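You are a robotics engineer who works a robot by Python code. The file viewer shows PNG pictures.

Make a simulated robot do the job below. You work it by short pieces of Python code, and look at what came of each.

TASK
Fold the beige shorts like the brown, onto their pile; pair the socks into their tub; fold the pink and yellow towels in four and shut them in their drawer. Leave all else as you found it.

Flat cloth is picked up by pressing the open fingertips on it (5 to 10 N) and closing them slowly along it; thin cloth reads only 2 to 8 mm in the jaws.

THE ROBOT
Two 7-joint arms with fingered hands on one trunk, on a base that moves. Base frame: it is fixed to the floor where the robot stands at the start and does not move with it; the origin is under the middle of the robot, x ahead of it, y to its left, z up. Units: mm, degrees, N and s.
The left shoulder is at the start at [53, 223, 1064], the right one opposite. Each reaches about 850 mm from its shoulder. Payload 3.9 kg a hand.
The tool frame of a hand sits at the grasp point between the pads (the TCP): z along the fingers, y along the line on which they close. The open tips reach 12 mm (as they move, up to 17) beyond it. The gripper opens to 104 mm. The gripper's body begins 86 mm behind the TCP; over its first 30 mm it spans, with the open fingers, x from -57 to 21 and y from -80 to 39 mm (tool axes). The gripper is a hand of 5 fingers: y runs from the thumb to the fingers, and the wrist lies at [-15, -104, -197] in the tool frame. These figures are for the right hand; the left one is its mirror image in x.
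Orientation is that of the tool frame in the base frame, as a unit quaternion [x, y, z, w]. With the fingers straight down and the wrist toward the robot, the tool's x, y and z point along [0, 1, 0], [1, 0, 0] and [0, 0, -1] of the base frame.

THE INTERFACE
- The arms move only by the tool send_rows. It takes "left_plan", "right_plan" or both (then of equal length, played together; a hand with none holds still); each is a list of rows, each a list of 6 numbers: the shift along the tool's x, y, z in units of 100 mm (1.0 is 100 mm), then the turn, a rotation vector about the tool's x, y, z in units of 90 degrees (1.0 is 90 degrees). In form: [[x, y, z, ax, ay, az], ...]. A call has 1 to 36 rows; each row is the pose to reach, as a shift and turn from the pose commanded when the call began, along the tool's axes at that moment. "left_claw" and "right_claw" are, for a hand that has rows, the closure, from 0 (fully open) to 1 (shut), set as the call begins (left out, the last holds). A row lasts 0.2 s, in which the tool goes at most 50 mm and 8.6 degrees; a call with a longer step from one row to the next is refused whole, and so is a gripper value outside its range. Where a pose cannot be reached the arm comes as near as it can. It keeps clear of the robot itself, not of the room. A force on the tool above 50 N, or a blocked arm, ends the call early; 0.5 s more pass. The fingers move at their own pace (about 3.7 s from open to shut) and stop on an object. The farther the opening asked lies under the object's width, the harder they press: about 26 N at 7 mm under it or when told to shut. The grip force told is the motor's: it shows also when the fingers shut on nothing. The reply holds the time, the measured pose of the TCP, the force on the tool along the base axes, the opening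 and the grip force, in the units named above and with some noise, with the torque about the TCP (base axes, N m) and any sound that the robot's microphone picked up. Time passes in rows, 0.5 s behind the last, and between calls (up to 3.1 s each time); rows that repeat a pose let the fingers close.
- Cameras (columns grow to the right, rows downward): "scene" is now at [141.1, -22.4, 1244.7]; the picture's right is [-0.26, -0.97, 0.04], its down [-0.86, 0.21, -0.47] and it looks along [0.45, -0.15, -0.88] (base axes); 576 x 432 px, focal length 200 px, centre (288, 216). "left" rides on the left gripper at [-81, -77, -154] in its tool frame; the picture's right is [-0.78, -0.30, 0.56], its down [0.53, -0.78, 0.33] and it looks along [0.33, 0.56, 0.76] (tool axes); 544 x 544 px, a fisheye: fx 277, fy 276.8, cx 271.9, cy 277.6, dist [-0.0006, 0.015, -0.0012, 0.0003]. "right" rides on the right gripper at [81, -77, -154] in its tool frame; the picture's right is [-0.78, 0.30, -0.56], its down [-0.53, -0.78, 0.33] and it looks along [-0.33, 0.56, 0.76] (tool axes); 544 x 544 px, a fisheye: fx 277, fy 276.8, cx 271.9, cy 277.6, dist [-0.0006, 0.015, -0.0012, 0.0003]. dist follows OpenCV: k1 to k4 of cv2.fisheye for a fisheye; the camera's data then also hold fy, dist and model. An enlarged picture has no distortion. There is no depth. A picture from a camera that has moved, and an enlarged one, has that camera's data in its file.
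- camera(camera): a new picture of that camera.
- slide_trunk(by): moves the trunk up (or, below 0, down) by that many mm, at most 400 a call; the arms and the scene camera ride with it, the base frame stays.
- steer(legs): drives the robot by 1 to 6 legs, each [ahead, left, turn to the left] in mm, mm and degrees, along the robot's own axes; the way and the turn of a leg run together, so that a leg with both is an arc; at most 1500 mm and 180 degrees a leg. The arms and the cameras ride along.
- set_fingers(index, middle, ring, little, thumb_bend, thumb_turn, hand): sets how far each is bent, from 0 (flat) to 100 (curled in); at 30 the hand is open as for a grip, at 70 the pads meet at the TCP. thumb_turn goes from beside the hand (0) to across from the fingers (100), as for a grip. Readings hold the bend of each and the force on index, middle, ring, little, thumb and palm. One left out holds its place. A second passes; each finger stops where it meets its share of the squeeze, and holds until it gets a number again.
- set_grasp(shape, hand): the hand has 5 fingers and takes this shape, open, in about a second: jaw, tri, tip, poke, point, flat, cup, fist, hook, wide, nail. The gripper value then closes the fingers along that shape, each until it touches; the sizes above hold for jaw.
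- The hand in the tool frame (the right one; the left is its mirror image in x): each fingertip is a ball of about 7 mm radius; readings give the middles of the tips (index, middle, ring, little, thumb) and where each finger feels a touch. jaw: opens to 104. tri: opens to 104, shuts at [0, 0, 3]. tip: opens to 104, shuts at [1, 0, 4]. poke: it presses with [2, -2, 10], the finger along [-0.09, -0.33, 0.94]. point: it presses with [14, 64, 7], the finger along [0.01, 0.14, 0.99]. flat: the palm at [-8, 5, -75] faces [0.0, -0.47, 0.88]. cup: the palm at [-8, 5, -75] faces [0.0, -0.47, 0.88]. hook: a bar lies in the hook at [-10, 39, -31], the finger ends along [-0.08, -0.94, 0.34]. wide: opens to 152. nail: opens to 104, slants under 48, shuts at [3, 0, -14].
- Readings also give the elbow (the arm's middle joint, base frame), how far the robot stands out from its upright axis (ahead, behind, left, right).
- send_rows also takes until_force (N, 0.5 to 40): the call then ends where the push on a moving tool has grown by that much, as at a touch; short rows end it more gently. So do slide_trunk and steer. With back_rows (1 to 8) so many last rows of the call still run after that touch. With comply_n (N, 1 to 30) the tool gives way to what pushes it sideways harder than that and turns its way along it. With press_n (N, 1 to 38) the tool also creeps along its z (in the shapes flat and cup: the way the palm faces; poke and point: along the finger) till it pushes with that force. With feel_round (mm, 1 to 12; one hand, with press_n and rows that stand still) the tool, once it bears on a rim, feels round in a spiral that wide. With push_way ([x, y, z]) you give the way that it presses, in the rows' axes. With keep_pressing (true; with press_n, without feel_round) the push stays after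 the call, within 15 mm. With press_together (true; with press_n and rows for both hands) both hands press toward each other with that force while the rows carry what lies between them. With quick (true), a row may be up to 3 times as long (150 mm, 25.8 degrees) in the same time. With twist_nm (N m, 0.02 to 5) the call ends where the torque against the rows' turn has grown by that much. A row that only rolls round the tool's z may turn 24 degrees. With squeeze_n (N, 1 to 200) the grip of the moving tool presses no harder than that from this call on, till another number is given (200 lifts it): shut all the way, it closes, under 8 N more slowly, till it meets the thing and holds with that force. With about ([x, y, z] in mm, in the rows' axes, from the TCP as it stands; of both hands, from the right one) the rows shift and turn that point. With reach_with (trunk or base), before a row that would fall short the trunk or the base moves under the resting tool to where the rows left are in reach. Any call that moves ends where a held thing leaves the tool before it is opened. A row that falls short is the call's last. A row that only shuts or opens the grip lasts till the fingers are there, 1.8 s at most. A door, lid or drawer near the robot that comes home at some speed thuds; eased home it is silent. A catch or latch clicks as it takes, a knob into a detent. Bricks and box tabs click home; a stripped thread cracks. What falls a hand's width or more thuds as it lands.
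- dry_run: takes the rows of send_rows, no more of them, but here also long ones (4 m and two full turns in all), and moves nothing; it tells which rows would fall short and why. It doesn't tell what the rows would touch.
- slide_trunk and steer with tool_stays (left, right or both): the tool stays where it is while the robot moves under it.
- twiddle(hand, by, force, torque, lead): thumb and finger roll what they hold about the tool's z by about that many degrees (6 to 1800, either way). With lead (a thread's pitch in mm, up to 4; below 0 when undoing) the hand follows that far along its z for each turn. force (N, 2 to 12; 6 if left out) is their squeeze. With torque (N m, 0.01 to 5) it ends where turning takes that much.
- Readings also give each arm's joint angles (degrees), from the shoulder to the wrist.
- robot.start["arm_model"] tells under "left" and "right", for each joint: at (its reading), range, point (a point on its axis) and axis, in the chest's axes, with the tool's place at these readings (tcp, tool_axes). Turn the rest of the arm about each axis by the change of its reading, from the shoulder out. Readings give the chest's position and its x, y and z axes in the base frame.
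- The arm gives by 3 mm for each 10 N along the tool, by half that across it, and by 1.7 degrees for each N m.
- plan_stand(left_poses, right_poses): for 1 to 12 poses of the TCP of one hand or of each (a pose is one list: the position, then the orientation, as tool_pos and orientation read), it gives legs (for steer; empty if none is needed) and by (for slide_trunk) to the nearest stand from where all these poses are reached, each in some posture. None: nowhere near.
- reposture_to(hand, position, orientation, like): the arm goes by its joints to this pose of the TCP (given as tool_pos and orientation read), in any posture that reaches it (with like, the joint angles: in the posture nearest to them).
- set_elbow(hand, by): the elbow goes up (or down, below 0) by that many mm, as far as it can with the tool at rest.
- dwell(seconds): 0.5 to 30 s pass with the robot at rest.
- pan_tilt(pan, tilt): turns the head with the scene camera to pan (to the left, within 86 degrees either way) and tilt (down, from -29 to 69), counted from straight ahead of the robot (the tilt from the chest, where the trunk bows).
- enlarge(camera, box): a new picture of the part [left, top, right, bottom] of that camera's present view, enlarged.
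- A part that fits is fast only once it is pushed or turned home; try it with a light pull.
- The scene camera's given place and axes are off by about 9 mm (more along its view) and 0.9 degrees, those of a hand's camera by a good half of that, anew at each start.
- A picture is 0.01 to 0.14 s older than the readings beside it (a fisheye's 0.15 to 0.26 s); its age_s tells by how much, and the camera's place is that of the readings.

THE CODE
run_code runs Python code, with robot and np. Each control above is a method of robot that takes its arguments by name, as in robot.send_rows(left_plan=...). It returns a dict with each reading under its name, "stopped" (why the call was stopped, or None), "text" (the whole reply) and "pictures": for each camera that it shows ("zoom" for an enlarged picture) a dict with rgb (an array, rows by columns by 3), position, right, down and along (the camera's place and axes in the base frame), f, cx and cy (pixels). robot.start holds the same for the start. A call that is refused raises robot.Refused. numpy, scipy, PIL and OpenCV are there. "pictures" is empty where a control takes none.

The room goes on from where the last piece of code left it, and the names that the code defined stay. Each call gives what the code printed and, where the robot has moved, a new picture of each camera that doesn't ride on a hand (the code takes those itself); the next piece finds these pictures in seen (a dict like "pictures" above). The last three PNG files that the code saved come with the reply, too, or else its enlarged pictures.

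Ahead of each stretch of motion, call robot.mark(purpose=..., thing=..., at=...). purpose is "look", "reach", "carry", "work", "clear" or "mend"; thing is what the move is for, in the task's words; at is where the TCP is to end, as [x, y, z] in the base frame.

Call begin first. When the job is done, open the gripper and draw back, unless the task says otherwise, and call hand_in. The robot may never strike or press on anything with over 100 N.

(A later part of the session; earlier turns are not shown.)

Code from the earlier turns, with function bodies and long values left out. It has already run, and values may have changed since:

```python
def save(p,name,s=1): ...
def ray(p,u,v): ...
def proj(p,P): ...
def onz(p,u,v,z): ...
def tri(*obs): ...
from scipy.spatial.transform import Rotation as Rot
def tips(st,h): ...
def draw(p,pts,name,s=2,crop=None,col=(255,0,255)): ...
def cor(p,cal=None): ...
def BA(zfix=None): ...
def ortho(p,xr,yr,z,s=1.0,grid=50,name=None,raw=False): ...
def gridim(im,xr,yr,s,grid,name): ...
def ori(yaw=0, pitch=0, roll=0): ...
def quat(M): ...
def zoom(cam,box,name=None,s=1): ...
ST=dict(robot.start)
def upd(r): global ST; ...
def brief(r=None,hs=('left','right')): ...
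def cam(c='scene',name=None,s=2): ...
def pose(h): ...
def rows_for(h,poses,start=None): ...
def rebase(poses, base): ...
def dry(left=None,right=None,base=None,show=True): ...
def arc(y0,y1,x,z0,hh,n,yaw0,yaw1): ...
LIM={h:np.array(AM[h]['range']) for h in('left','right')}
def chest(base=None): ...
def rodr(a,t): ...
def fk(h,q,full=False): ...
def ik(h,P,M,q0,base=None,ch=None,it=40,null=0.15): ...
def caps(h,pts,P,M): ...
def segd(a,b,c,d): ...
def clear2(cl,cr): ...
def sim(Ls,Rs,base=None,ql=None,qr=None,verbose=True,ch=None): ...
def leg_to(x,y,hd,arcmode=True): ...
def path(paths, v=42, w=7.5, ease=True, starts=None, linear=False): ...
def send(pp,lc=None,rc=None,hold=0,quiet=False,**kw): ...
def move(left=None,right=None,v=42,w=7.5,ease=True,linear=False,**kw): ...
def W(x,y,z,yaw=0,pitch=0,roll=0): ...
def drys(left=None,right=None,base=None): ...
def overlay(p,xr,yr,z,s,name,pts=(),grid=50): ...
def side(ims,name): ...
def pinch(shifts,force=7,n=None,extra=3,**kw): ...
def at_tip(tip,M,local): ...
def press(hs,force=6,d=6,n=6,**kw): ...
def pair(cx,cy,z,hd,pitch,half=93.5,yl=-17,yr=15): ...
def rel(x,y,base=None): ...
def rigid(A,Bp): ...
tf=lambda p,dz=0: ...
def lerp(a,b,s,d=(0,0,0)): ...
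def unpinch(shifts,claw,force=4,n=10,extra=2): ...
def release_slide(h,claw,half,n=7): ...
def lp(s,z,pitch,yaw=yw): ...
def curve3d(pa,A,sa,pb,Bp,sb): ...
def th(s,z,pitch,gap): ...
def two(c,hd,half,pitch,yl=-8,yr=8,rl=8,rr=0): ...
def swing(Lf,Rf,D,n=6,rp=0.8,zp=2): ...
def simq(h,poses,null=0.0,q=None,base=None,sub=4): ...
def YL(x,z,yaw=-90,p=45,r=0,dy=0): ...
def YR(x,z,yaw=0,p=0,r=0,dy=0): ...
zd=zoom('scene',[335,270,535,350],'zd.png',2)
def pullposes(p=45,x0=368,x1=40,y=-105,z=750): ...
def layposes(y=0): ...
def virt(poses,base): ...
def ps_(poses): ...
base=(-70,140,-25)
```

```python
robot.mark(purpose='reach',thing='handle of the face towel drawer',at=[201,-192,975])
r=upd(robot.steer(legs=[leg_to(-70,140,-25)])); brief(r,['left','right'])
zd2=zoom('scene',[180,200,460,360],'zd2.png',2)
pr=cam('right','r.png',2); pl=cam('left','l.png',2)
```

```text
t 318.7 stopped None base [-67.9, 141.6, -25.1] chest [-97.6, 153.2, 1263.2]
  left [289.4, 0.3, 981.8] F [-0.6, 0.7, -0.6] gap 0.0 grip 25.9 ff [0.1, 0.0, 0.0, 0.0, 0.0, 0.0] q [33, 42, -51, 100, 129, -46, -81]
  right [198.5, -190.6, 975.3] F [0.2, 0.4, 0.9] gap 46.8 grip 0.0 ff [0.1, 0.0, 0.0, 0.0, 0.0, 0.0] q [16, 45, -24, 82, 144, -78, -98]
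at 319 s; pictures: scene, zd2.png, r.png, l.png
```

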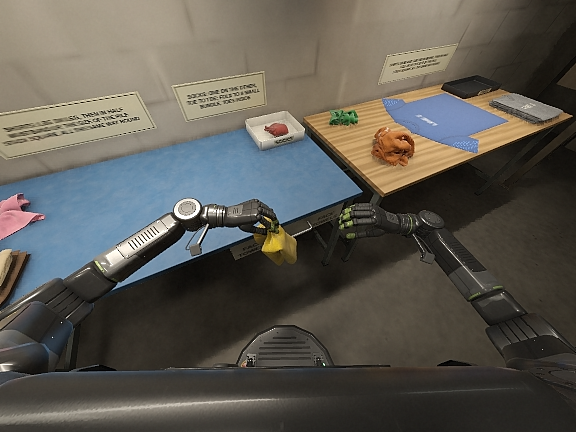

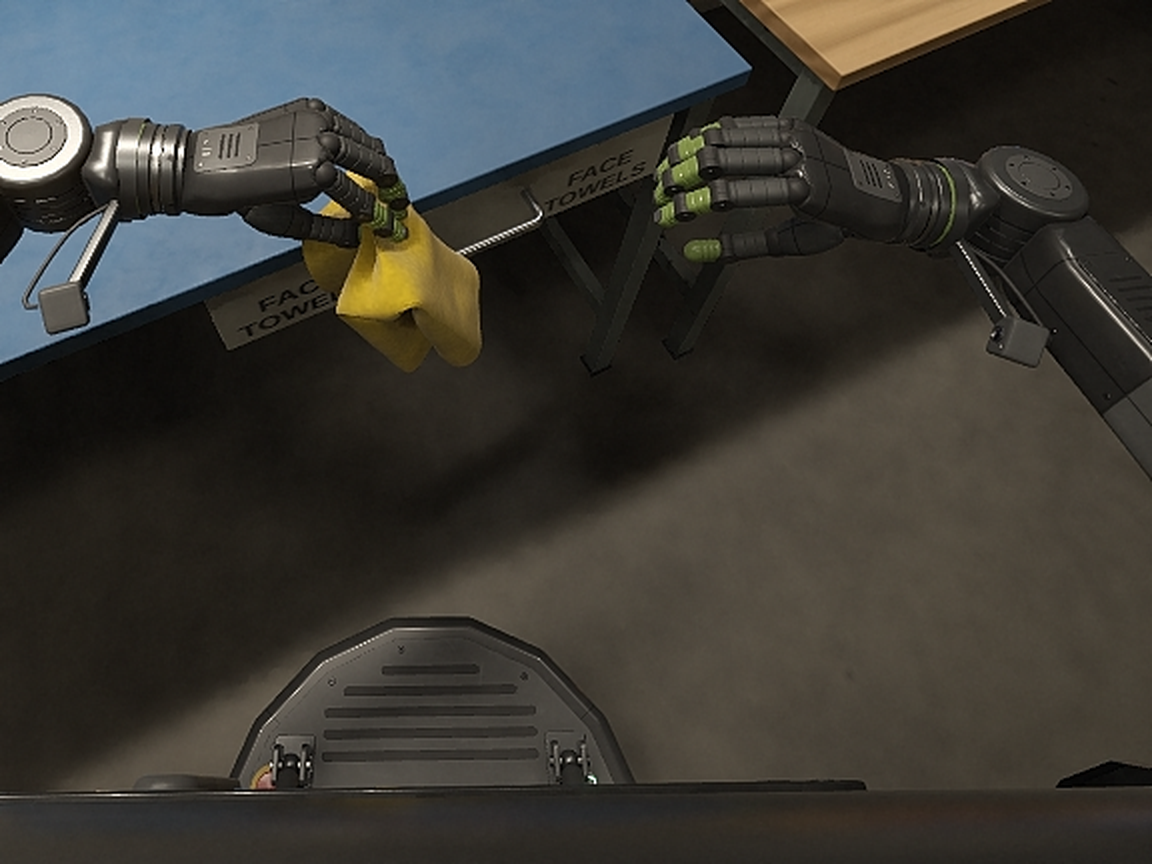

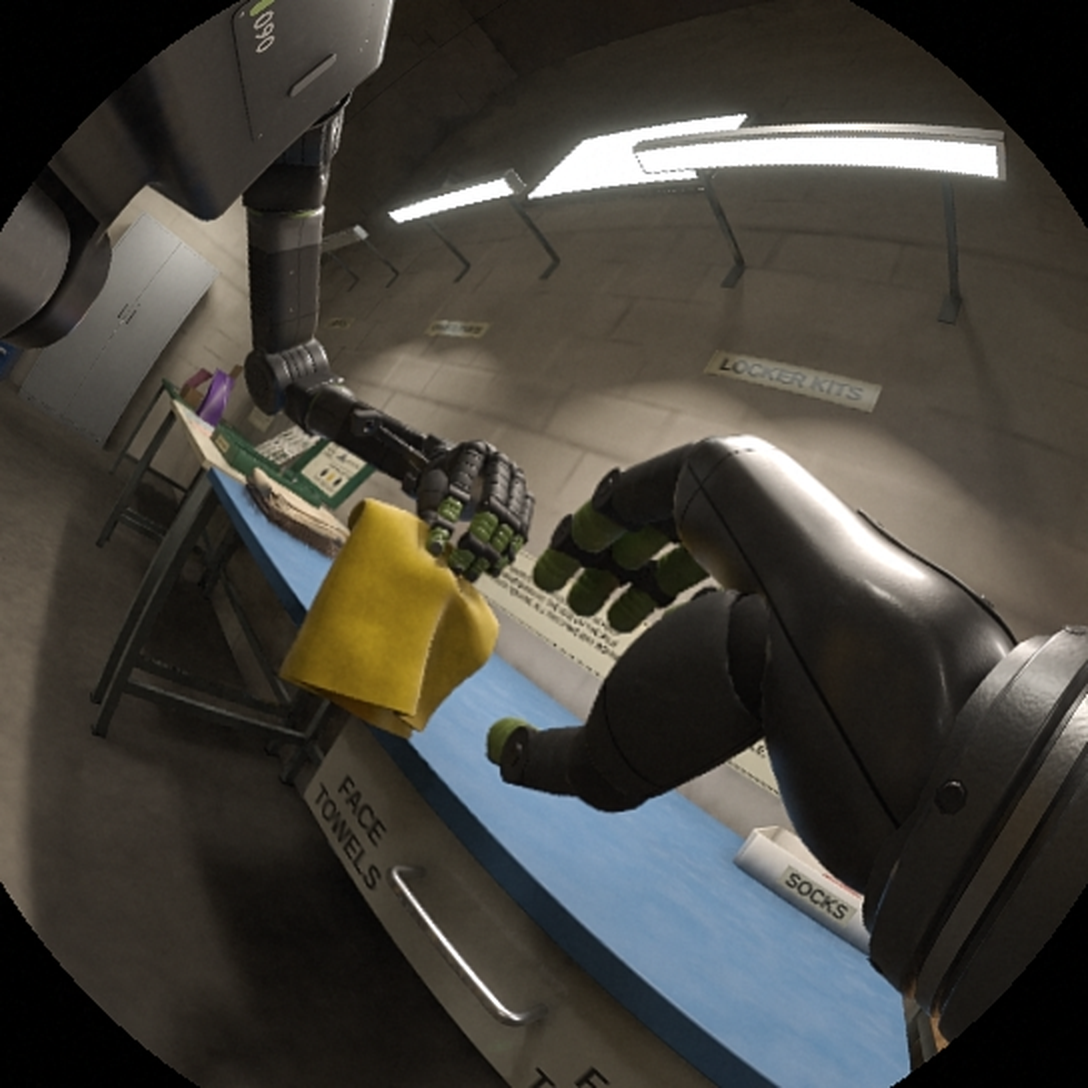

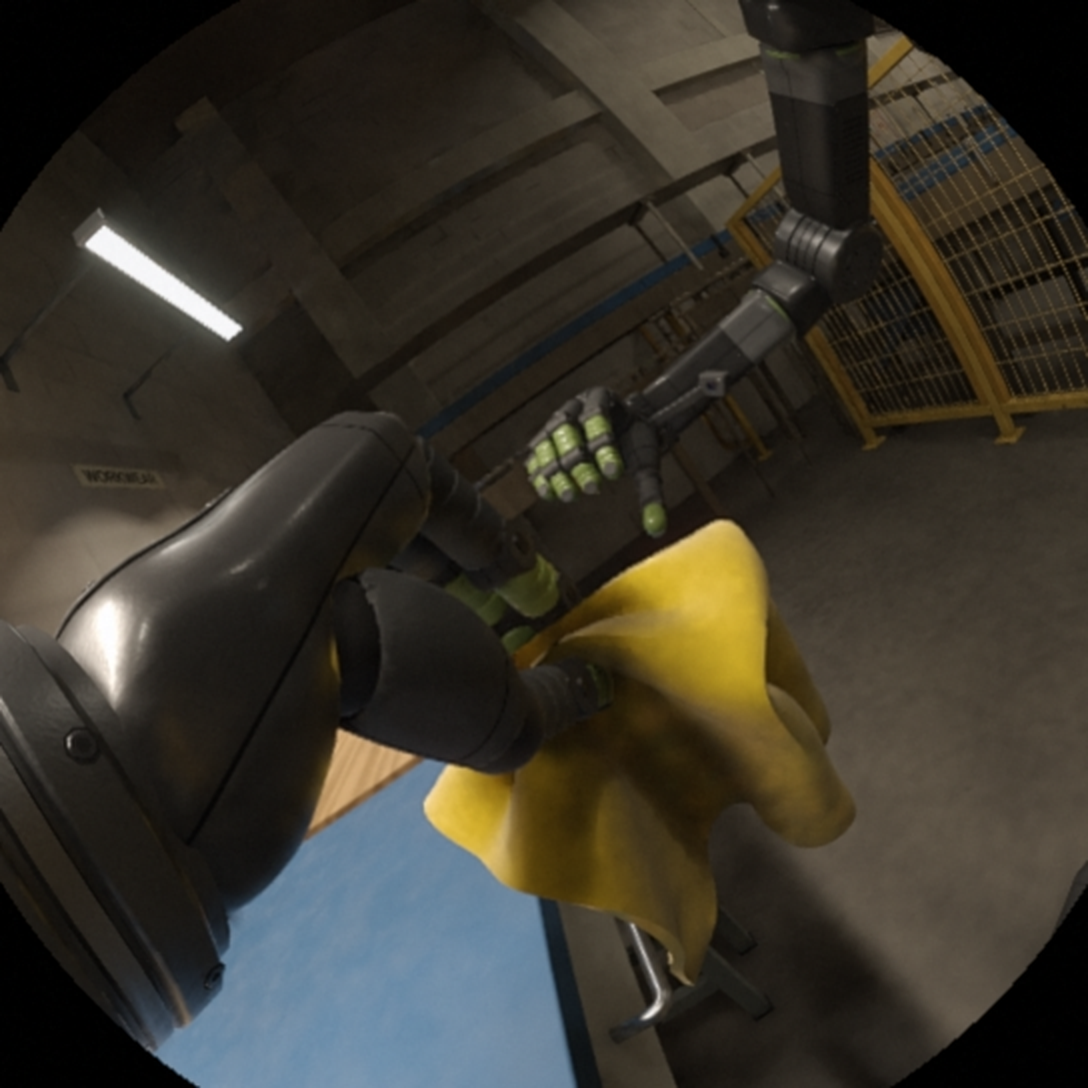

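```python
zh=zoom('right',[140,380,310,544],'zh.png',2)
print('bar right bend',tri((cor(zd2),540/2,217/2),(cor(pr),515/2,1018/2),(cor(pl),662/2,1008/2),(cor(zd),692/2,447/2)))
print('bar left bend',tri((cor(pr),397/2,876/2),(cor(zd),437/2,448/2)))
print('post right foot',tri((cor(zd2),526/2,192/2),(cor(pr),541/2,1012/2),(cor(pl),619/2,1034/2)))
print('front lower left',tri((cor(zd2),228/2,351/2),(cor(pr),303/2,795/2),(cor(zd),62/2,410/2)))
print('front lower right',tri((cor(zd2),655/2,178/2),(cor(zd),885/2,404/2)))
```

```text
bar right bend (array([ 405.3, -189. ,  690.1]), [32.3, 21.9, 84.6, 43.7])
bar left bend (array([380.1, -53.6, 733.4]), [0.0, 0.0])
post right foot (array([ 475. , -188.9,  651. ]), [52.9, 31.0, 62.5])
front lower left (array([417.4, 142.9, 658.7]), [1.7, 3.2, 1.9])
front lower right (array([ 416.3, -395.4,  661.8]), [5.0, 5.0])
at 319 s; pictures: zh.png
```

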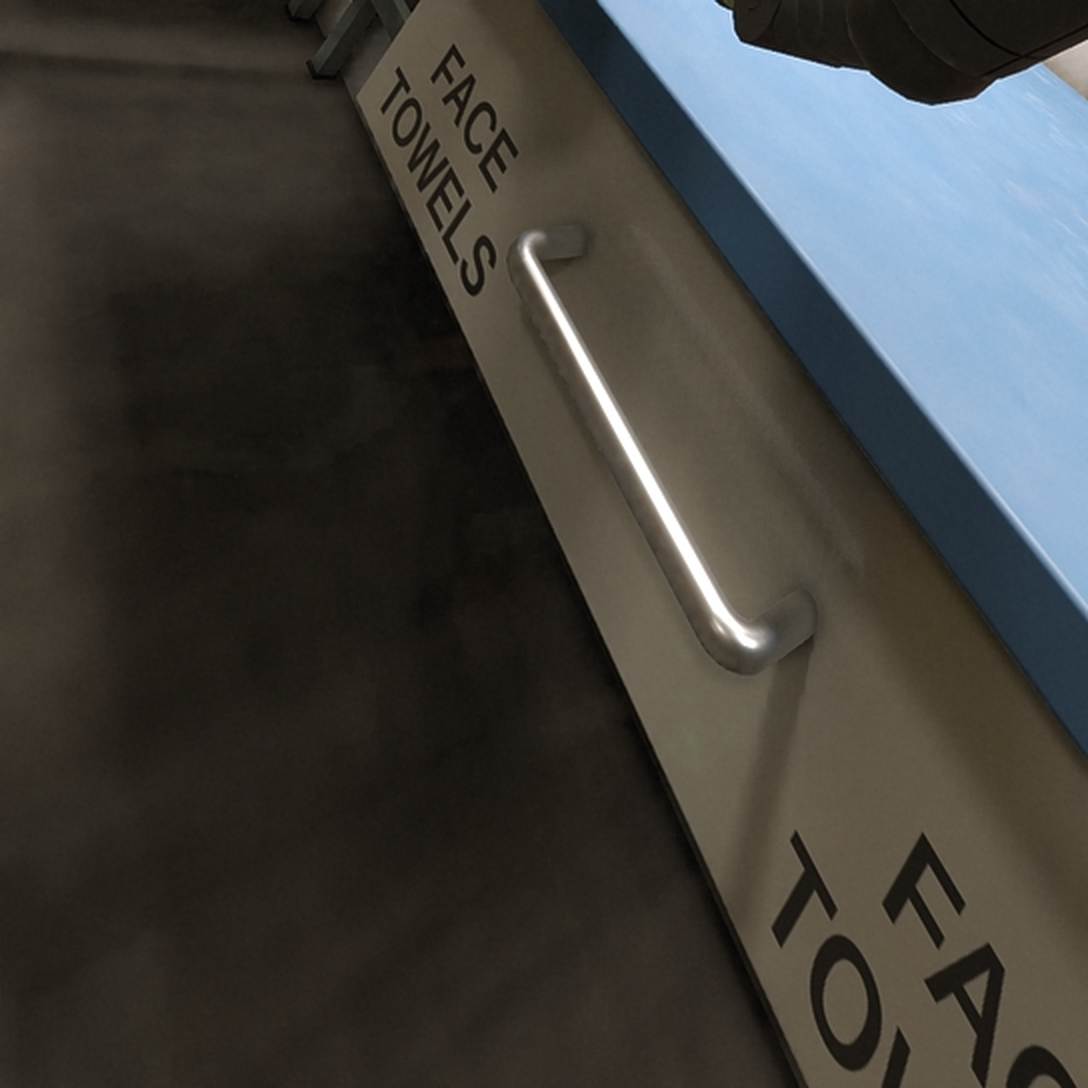

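```python
print('bar right bend',tri((cor(zd2),540/2,217/2),(cor(zh),738/2,652/2),(cor(zd),692/2,447/2)))
print('bar left bend',tri((cor(zh),527/2,248/2),(cor(zd),437/2,448/2),(cor(pl),662/2,1008/2)))
print('post right foot',tri((cor(zd2),526/2,192/2),(cor(zh),805/2,610/2)))
print('post left foot',tri((cor(zh),578/2,241/2),(cor(pl),619/2,1034/2)))
def onx(p,u,v,x):
    o,d=ray(cor(p),u,v); return (o+d*(x-o[0])/d[0]).round(1)
print('edge top',onz(cor(zh),800/2,270/2,820.5).round(1),'edge bottom',onx(zh,800/2,375/2,405))
```

```text
bar right bend (array([ 382.1, -205.8,  731.2]), [2.6, 1.2, 1.6])
bar left bend (array([381.3, -51.3, 735.2]), [1.7, 2.0, 3.0])
post right foot (array([ 418.9, -207.6,  732.1]), [1.1, 1.1])
post left foot (array([415.1, -48.8, 734. ]), [2.3, 2.3])
edge top [ 385.9 -156.3  820.5] edge bottom [ 405.  -168.8  786.6]
at 319 s; pictures: none, as the robot has not moved
```

```python
print([onz(cor(zd2),u/2,v/2,821).round(1) for u,v in[(0,360),(200,285),(500,170),(750,69)]])
print([onz(cor(zd),u/2,v/2,821).round(1) for u,v in[(100,363),(600,361),(1100,360)]])
print([onz(cor(pl),u/2,v/2,821).round(1) for u,v in[(545,920),(572,1075)]])
print([onz(cor(zh),u/2,v/2,821).round(1) for u,v in[(582,0),(800,268),(1088,615)]])
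print([onx(zh,u/2,v/2,390) for u,v in[(540,0),(800,375),(1088,762)]])
print(robot.start['text'][:0], ST['right_shape'])
```

```text
[array([406.5, 308.1, 821. ]), array([403.8, 139.4, 821. ]), array([ 401.7, -160.4,  821. ]), array([ 405.7, -470.6,  821. ])]
[array([404.8, 162.2, 821. ]), array([ 405.1, -107.5,  821. ]), array([ 404.8, -379. ,  821. ])]
[array([404.3, -89.5, 821. ]), array([405.4,  22.6, 821. ])]
[array([3.794e+02, 4.000e-01, 8.210e+02]), array([ 385.8, -156. ,  821. ]), array([ 393.4, -276.4,  821. ])]
[array([390. ,  34.2, 798.3]), array([ 390. , -174.4,  795. ]), array([ 390. , -291.8,  797.7])]
 jaw
at 319 s; pictures: none, as the robot has not moved
```

```python
robot.mark(purpose='reach',thing='handle of the face towel drawer',at=[365,-118,690])
r=upd(robot.set_grasp(shape='hook',hand='right')); brief(r,['right'])
print(ST['right_fingertips'],ST['right_bend'])
zl=zoom('left',[240,170,360,290],'zl.png',2)
zs=zoom('scene',[325,190,425,265],'zs.png',2)
```

```text
t 321.1 stopped None base [-67.9, 141.6, -25.1] chest [-96.9, 153.7, 1263.2]
  right [199.1, -190.2, 975.2] F [0.2, 0.1, 1.0] gap 40.0 grip 0.1 ff [0.0, 0.0, 0.0, 0.0, 0.0, 0.0] q [16, 45, -24, 82, 144, -78, -98]
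[[8.5, 33.6, -16.1], [-9.2, 39.1, -8.9], [-29.0, 34.2, -14.0], [-47.0, 25.5, -28.4], [47.7, 49.5, -42.6]] [58.0, 50.0, 54.0, 61.0, 75.0, 16.0]
at 321 s; pictures: scene, zl.png, zs.png
```

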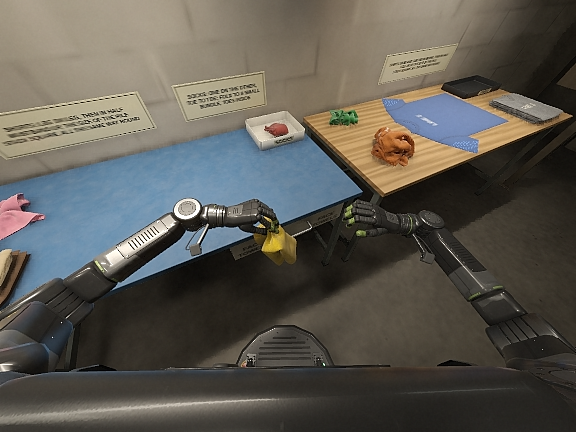

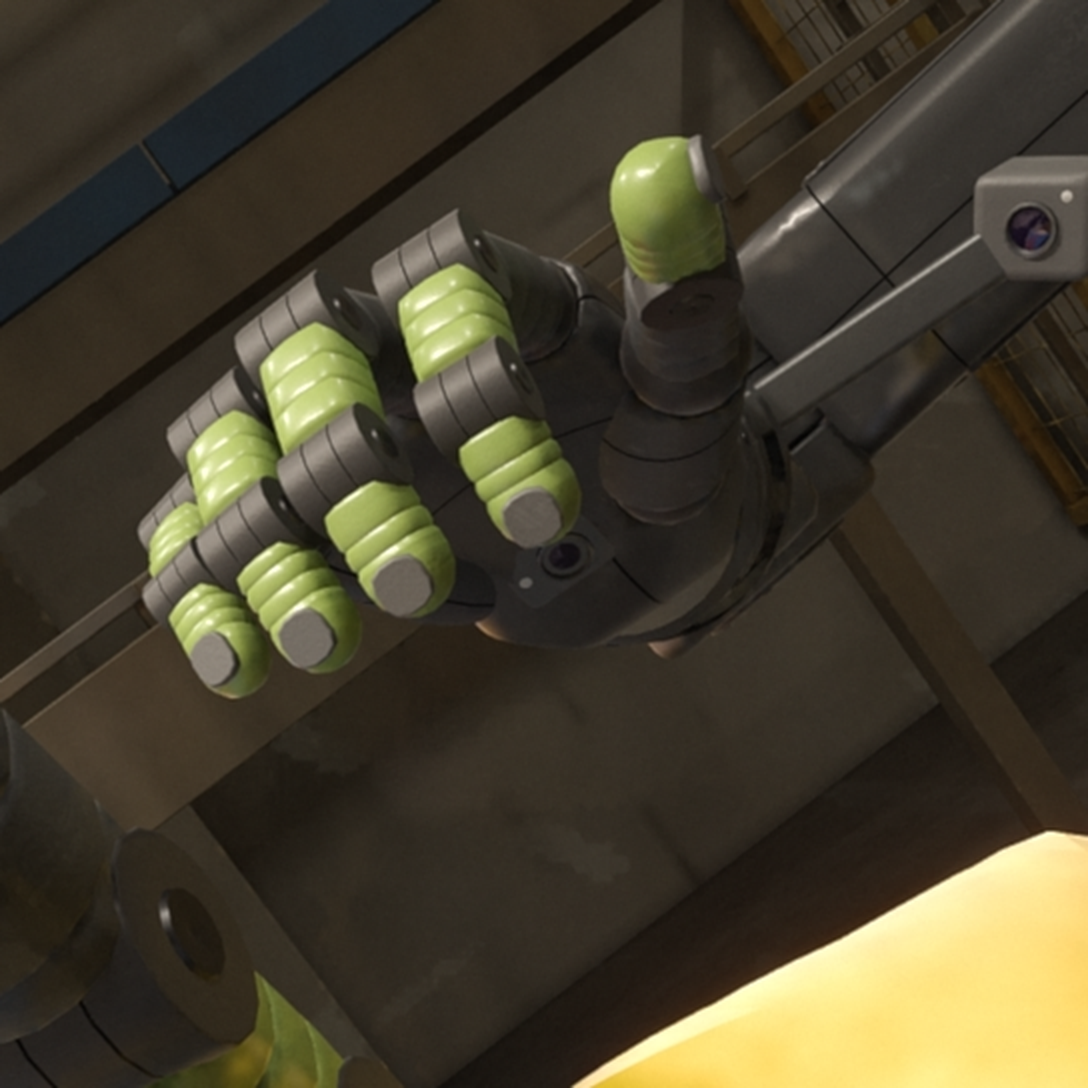

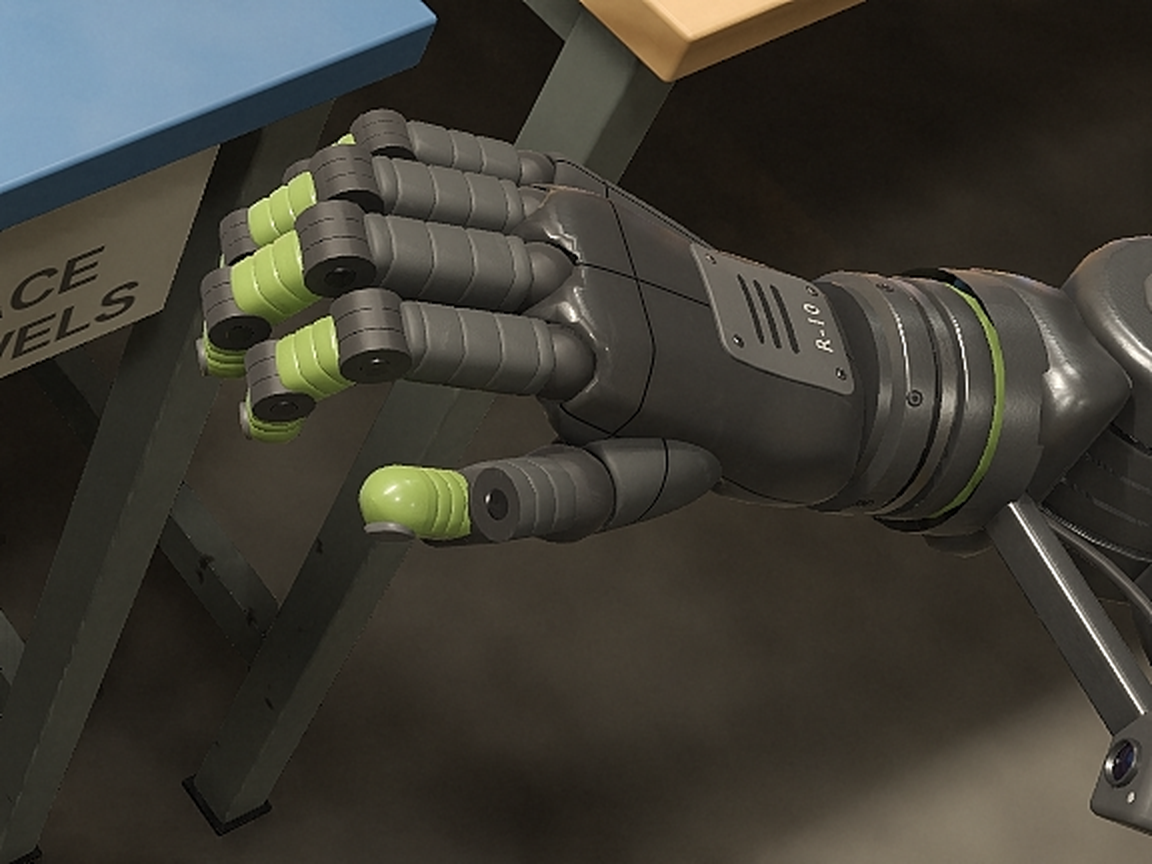

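```python
r=upd(robot.set_fingers(middle=56,little=92,hand='right'))
print(ST['right_fingertips'],ST['right_bend'])
r=upd(robot.slide_trunk(by=-100,tool_stays='left')); brief(r,['left','right'])
Mh=ori(0,60,0)
T=np.array(ST['right_fingertips']); print((T@Mh.T).round(1))
```

```text
[[8.5, 33.6, -16.1], [-11.4, 22.5, 1.9], [-26.9, 31.0, -15.0], [-43.3, -2.8, -40.7], [49.7, 48.2, -41.6]] [59.0, 59.0, 58.0, 83.0, 78.0, 14.0]
t 324.8 stopped None base [-67.9, 141.6, -25.1] chest [-84.6, 148.5, 1162.5]
  left [290.0, 0.9, 982.1] F [-0.6, 0.8, -0.8] gap 0.0 grip 25.9 ff [0.0, 0.0, 0.0, 0.0, 0.0, 0.0] q [45, 48, -50, 112, 127, -41, -63]
  right [199.3, -189.3, 875.7] F [0.3, 0.1, 0.9] gap 35.2 grip 0.1 ff [0.1, 0.1, 0.0, 0.0, 0.0, 0.0] q [12, 26, 4, 86, 121, -93, -83]
[[  2.9   8.5  37.1]
 [ 14.6 -11.7  20.9]
 [  2.5 -26.9  34.3]
 [-53.8 -36.6  12.7]
 [-11.9  49.7  62.5]]
at 325 s; pictures: scene
```

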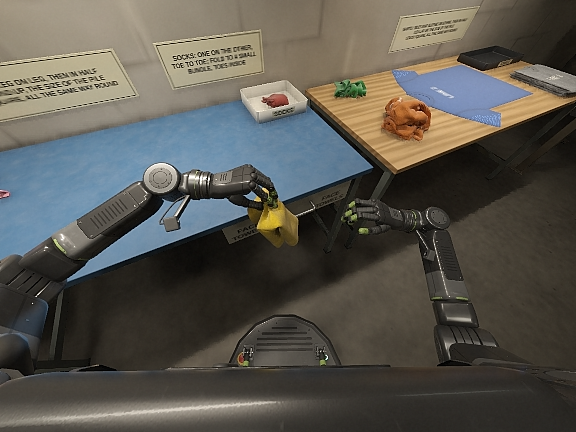

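```python
Pre=(np.array([350,-82,745.]),Mh)
Rs=[W(250,-150,820,35,55),Pre]
simq('right',Rs,0.0); simq('right',Rs,0.1); drys(None,Rs)
for q0 in([10,0,-30,60,20,40,0],[10,10,0,60,150,-40,-150],[10,20,-50,60,40,40,0]):
    q,e,pts=ik('right',*Pre,q0,it=80); print(round(e),q.round(),pts[3].round())
```

```text
r 0 [-2, 14, 6, 98, 105, -64, -86] [-186, -139, 843]
r 0 [-6, -21, 8, 85, 104, -39, -127] [-120, 46, 855]
r 0 [-2, 15, 5, 98, 105, -63, -86] [-188, -143, 845]
r 0 [-6, -17, 4, 85, 110, -35, -129] [-131, 31, 849]
every row is in reach
0 [  2.  14. -35.  85.  34.  22. -23.] [-161. -135.  840.]
0 [  -7.  -17.    3.   85.  111.  -34. -129.] [-133.   28.  848.]
0 [  5.  17. -41.  85.  48.  25. -32.] [-155. -159.  846.]
at 325 s; pictures: scene
```

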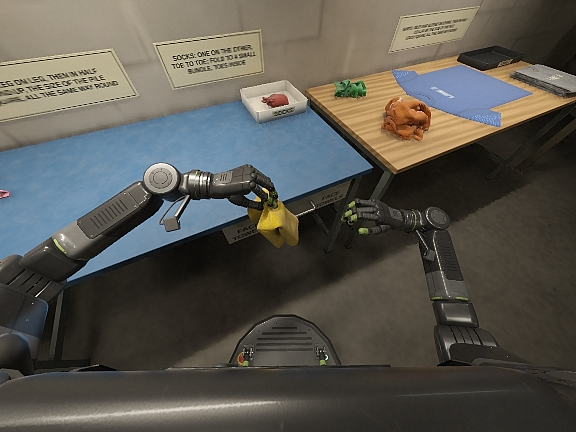

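```python
Pre=(np.array([335,-82,750.]),Mh)
q1,e,pts=ik('right',*Pre,[2,14,-35,85,34,22,-23],it=80,null=0.02); q0=np.array(ST['right_joint angles'])
C,A=chest(None)
for s in np.linspace(0,1,7):
    p,m,pts,axs=fk('right',q0+(q1-q0)*s,True); P=C+A@p; M=A@m
    print(round(s,2),P.round(),(P+M@[-10,40,-10]).round(),(P+M@[81,-77,-154]).round())
print(q1.round())
simq('right',[(np.array([x,-82,681.]),Mh) for x in(390,300,200,100,50)],0.02,q=q1,base=tuple(ST['robot x, y, heading']))
```

```text
0.0 [ 199. -188.  877.] [ 213. -182.  916.] [  47. -302.  892.]
0.17 [ 247. -174.  804.] [ 274. -170.  837.] [  85. -247.  871.]
0.33 [ 281. -168.  739.] [ 313. -170.  766.] [ 121. -194.  839.]
0.5 [ 304. -167.  695.] [ 337. -173.  721.] [ 149. -146.  803.]
0.67 [ 323. -159.  682.] [ 352. -168.  712.] [ 167. -101.  775.]
0.83 [ 336. -133.  702.] [ 358. -143.  737.] [173. -54. 760.]
1.0 [335. -82. 750.] [346. -92. 790.] [163.  -1. 760.]
[ -0.  15. -35.  89.  36.  21. -25.]
r 0 [14, 9, -45, 60, 35, 36, -16] [-90, -139, 845]
r 0 [1, 18, -43, 76, 36, 37, -20] [-177, -151, 845]
r 0 [-12, 27, -42, 86, 36, 43, -21] [-257, -166, 869]
r 0 [-24, 35, -43, 90, 35, 54, -22] [-318, -180, 906]
r 0 [-28, 38, -44, 90, 35, 60, -22] [-339, -188, 926]
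at 325 s; pictures: none, as the robot has not moved
```

```python
Pre=(np.array([295,-84,755.]),Mh)
q1,e,pts=ik('right',*Pre,q1,it=80,null=0.02)
robot.mark(purpose='reach',thing='handle of the face towel drawer',at=[390,-82,681])
r=upd(robot.reposture_to(hand='right',position=Pre[0].tolist(),orientation=list(map(float,quat(Mh))),like=q1.tolist())); brief(r,['right'])
pr=cam('right','r.png',2); print(tips(ST,'right').round(), ST['right_bend'])
```

```text
t 329.0 stopped None base [-67.9, 141.6, -25.1] chest [-84.9, 149.5, 1163.0]
  right [295.2, -84.0, 755.1] F [0.7, 0.1, 0.2] gap 35.2 grip 0.1 ff [0.0, 0.0, 0.1, 0.0, 0.0, 0.0] q [-6, 20, -34, 96, 39, 22, -27]
[[ 298.  -76.  792.]
 [ 310.  -96.  776.]
 [ 298. -111.  789.]
 [ 241. -121.  768.]
 [ 284.  -34.  818.]] [59.0, 56.0, 58.0, 92.0, 78.0, 14.0]
at 329 s; pictures: scene, r.png
```

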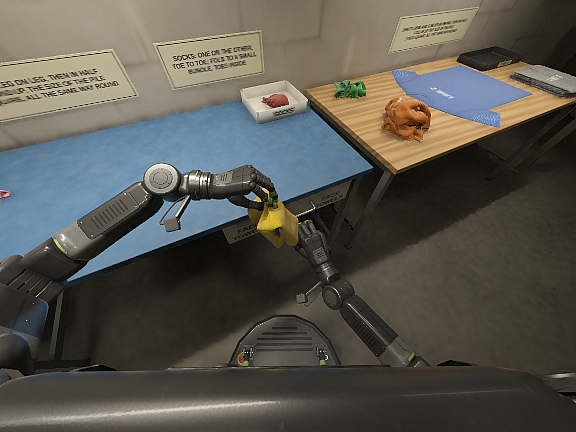

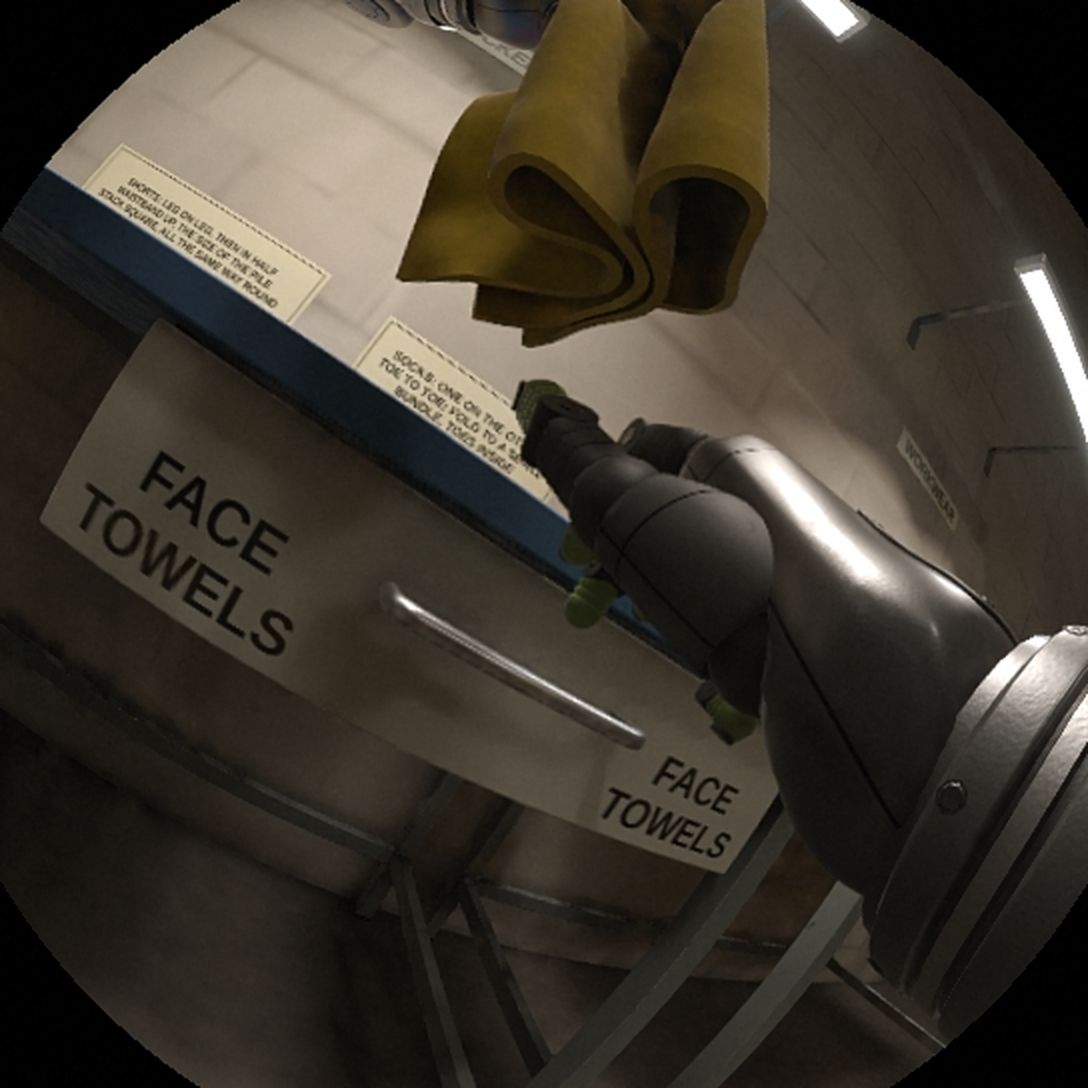

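```python
bl=tri((cor(pr),402/2,608/2),(cor(zh),527/2,248/2),(cor(zd),437/2,448/2)); br=tri((cor(pr),636/2,740/2),(cor(zh),738/2,652/2),(cor(zd),692/2,447/2),(cor(zd2),540/2,217/2))
print(bl,br,onx(pr,160/2,320/2,417),onx(pr,40/2,519/2,417),onx(pr,722/2,873/2,417))
bz=(bl[0][2]+br[0][2])/2; bx=(bl[0][0]+br[0][0])/2
Rs=[(np.array([bx-10,-82,bz+3]),Mh),(np.array([bx+2,-82,bz-11]),Mh),(np.array([bx+8,-82,bz-30]),Mh),(np.array([bx+8,-82,bz-50]),Mh)]
r=move(right=Rs[:2],v=24,quiet=True)
r=move(right=Rs[2:],v=8,until_force=10)
pr=cam('right','r.png',2); print(tips(ST,'right').round(), ST['right_bend'])
```

```text
(array([379.9, -50.5, 734.6]), [2.3, 0.4, 2.2]) (array([ 382.4, -204.9,  732. ]), [2.4, 2.2, 2.1, 2.1]) [417.  143.2 784.1] [417.  145.3 659.7] [ 417.  -387.8  659.8]
t 332.9 stopped None base [-67.9, 141.6, -25.1] chest [-84.4, 149.6, 1163.1]
  right [389.1, -82.0, 685.3] F [1.7, -1.1, 4.5] gap 35.2 grip 2.5 ff [0.1, 4.3, 0.2, 0.0, 0.0, 0.1] q [13, 10, -44, 62, 34, 35, -16]
   ['right_touch: [-, [-11.1, 42.4, -30.0], -, -, -]', "right joints allow a turn about the tool's z of: [50.0, -140.0]"]
[[ 392.  -74.  722.]
 [ 407.  -93.  706.]
 [ 392. -109.  719.]
 [ 335. -119.  698.]
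 [ 377.  -33.  748.]] [59.0, 54.0, 58.0, 92.0, 78.0, 14.0]
at 333 s; pictures: scene, r.png
```

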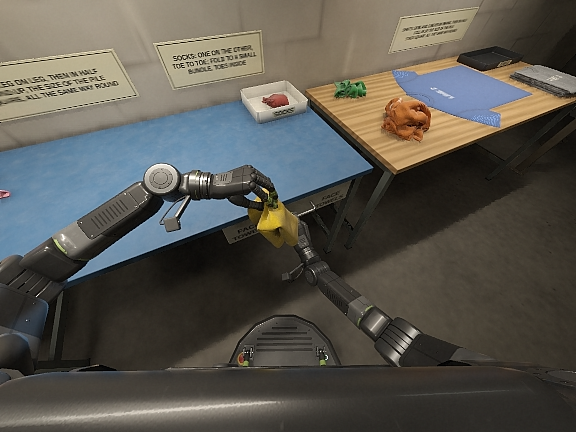

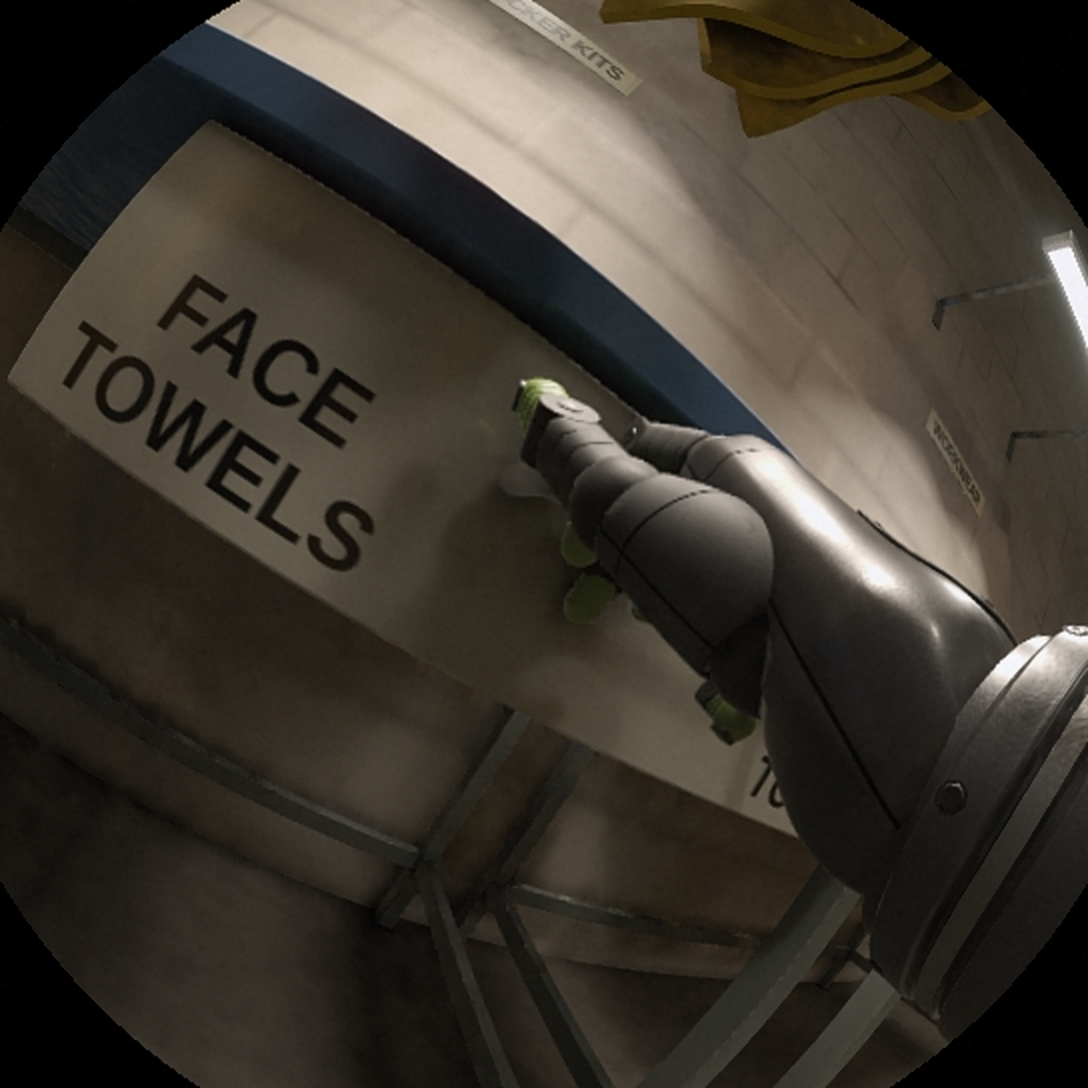

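```python
P,M=pose('right'); P0=P.copy()
robot.mark(purpose='work',thing='face towel drawer: pull open',at=(P+[-300,0,0]).round().tolist())
r=move(right=[(P0+[-25,0,1],Mh)],v=6,until_force=22)
if not r['stopped']:
    r=move(right=[(P0+[-200,0,1],Mh)],v=20)
print(r['text'][:200]); print(ST.get('right_touch'))
ps=cam('scene','s.png',2); pr=cam('right','r.png',2); pl=cam('left','l.png',2)
```

```text
t 334.7 stopped None base [-68.0, 141.5, -25.1] chest [-84.3, 149.4, 1163.0]
  right [365.4, -82.0, 686.6] F [4.0, -2.2, 5.0] gap 35.2 grip 3.3 ff [0.0, 6.2, 0.0, 0.1, 0.0, 0.0] q [10, 12, -43, 67, 34, 34, -18]
   ['right_touch: [-, [-9.1, 40.6, -28.5], -, -, -]', "right joints allow a turn about the tool's z of: [50.0, -150.0]"]
t 337.4 stopped None base [-67.9, 141.6, -25.1] chest [-85.2, 149.4, 1162.2]
  right [188.5, -83.0, 686.4] F [3.5, -1.7, 6.5] gap 35.2 grip 2.9 ff [0.0, 7.2, 0.1, 0.1, 0.0, 0.0] q [-14, 28, -41, 88, 35, 43, -21]
   ['right_touch: [-, [-9.5, 42.0, -29.7], -, -, -]', "right joints allow a turn about the tool's z of: [70.0, -270.0]"]
time: 337.4
left_tool_pos: [289.3, 1.6, 981.8]
left_orientation: [0.906, -0.179, -0.076, 0.377]
left_wrist_force: [-0.1, 0.9, -0.6]
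left_moment: [-0.01, 0.01, 0.08]
left_finger_gap: 0.0
left_grip_forc
[None, [-9.5, 42.0, -29.7], None, None, None]
at 337 s; pictures: scene, s.png, r.png, l.png
```

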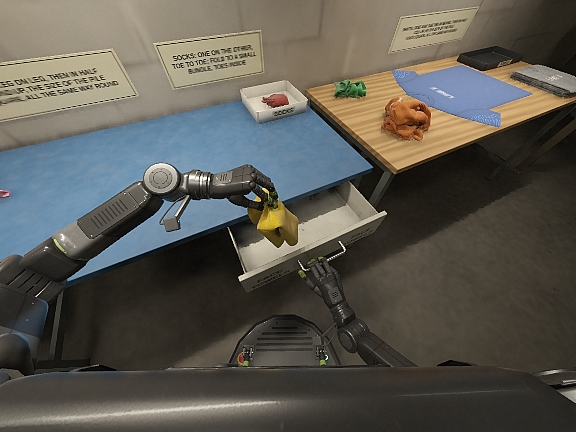

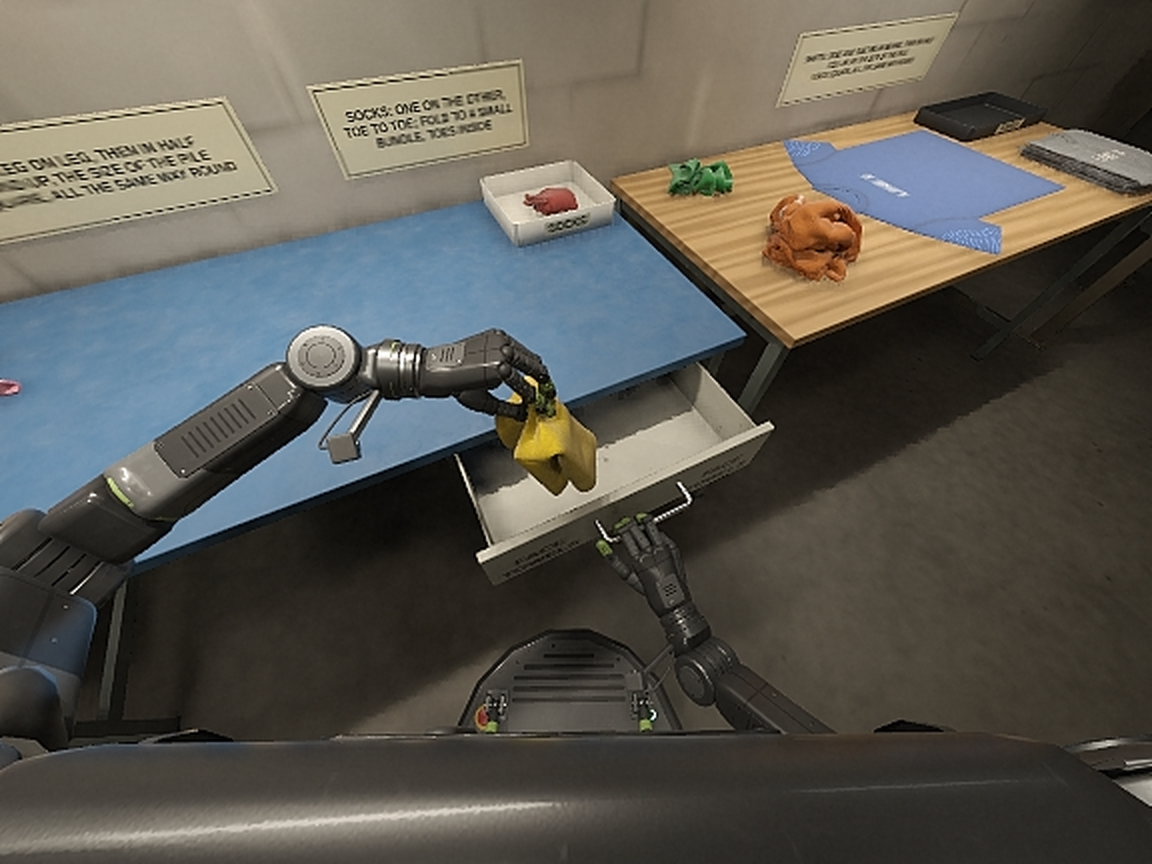

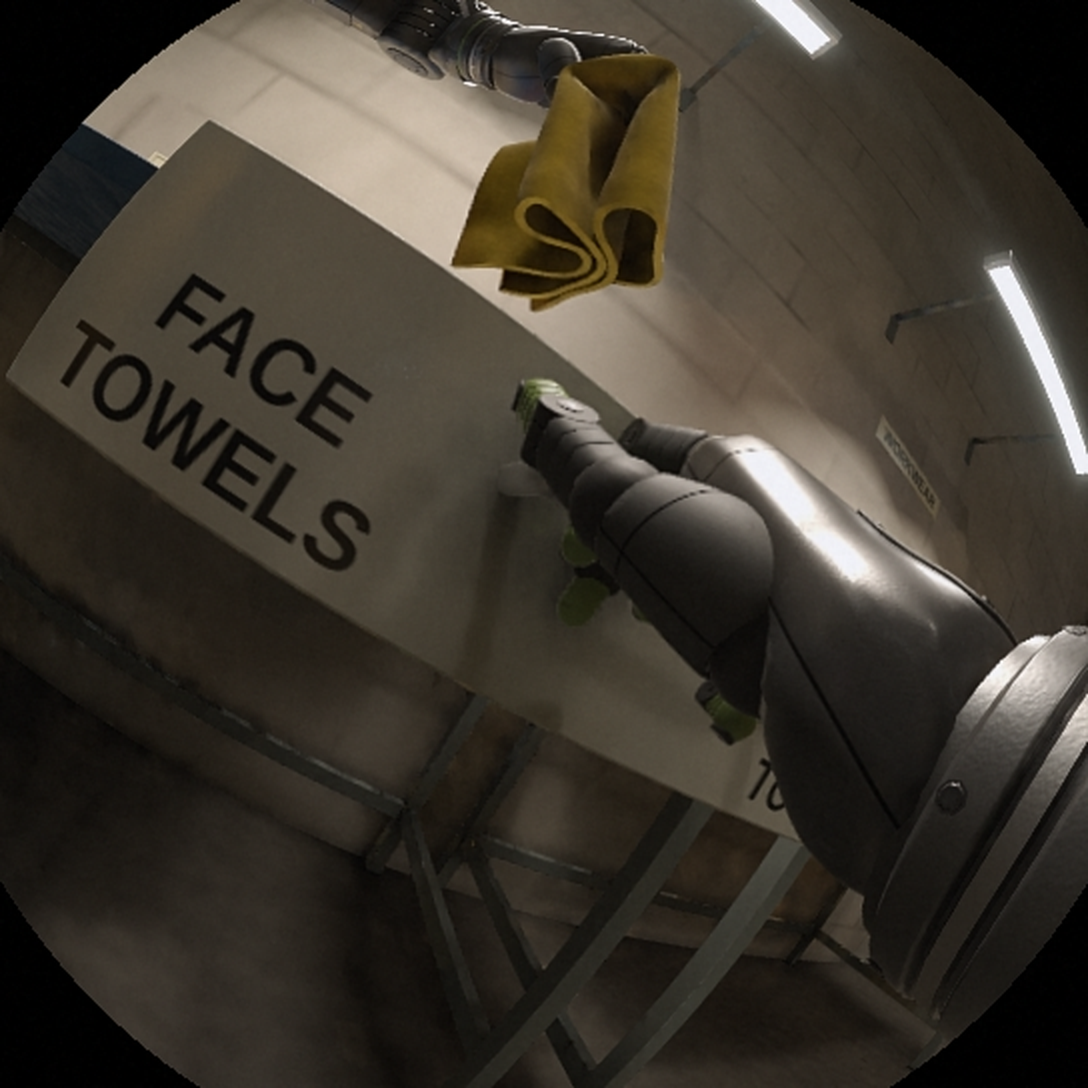

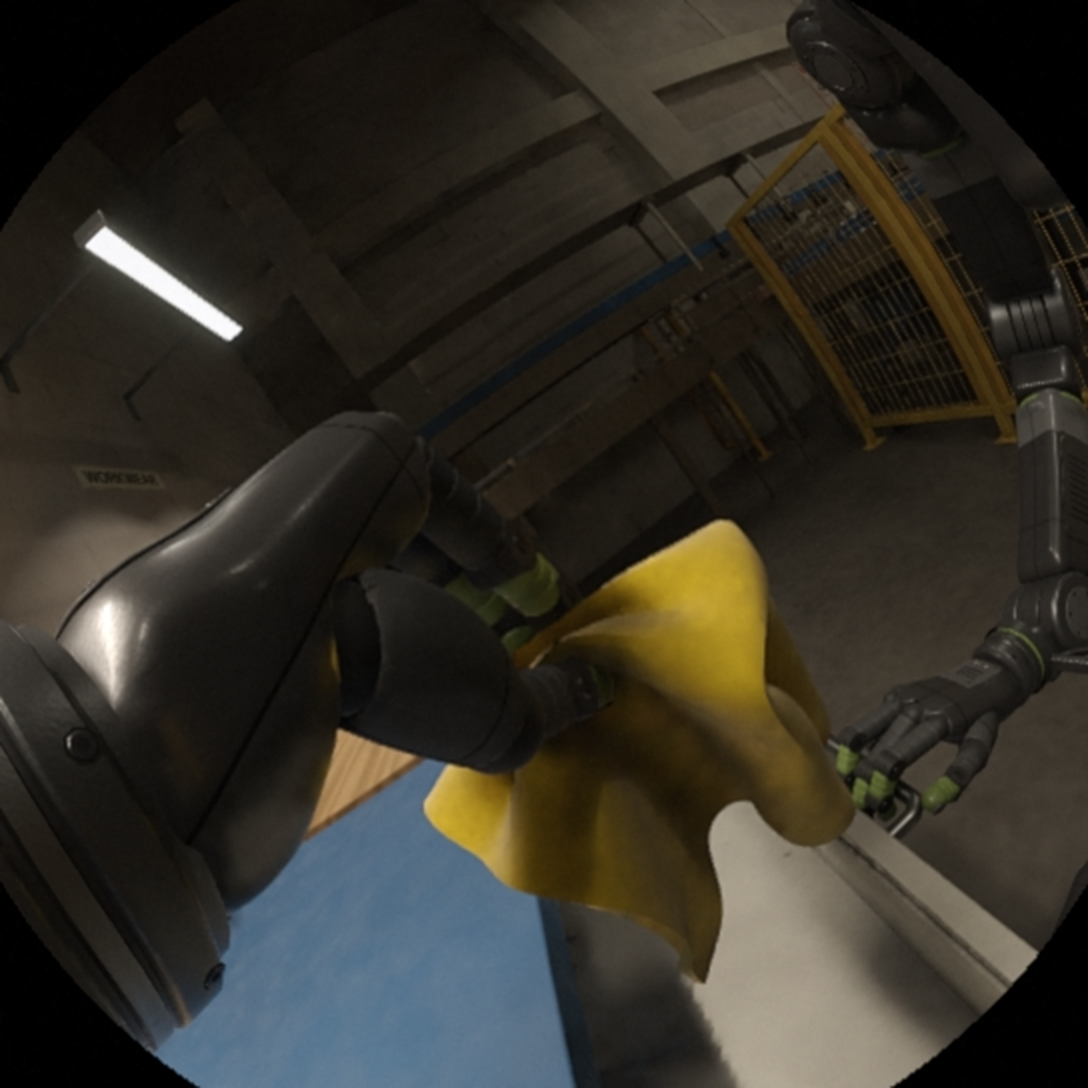

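```python
drys(None,[(P0+[-270,0,2],Mh),(P0+[-300,0,2],Mh),(P0+[-340,0,2],Mh)])
r=move(right=[(P0+[-340,0,2],Mh)],v=6,until_force=9)
print(r['text'][-300:] if r['stopped'] else '')
ps=zoom('scene',[190,160,440,347],'s.png',2)
```

```text
every row is in reach
t 343.6 stopped None base [-67.9, 141.6, -25.1] chest [-85.6, 149.2, 1162.3]
  right [48.5, -82.6, 686.5] F [4.3, -2.9, 7.0] gap 35.2 grip 4.0 ff [0.0, 8.0, 0.0, 0.0, 0.0, 0.0] q [-31, 37, -40, 92, 32, 59, -20]
   ['right_touch: [-, [-8.7, 41.7, -29.9], -, -, -]', "right joints allow a turn about the tool's z of: [90.0, -200.0]"]
at 344 s; pictures: scene, s.png
```

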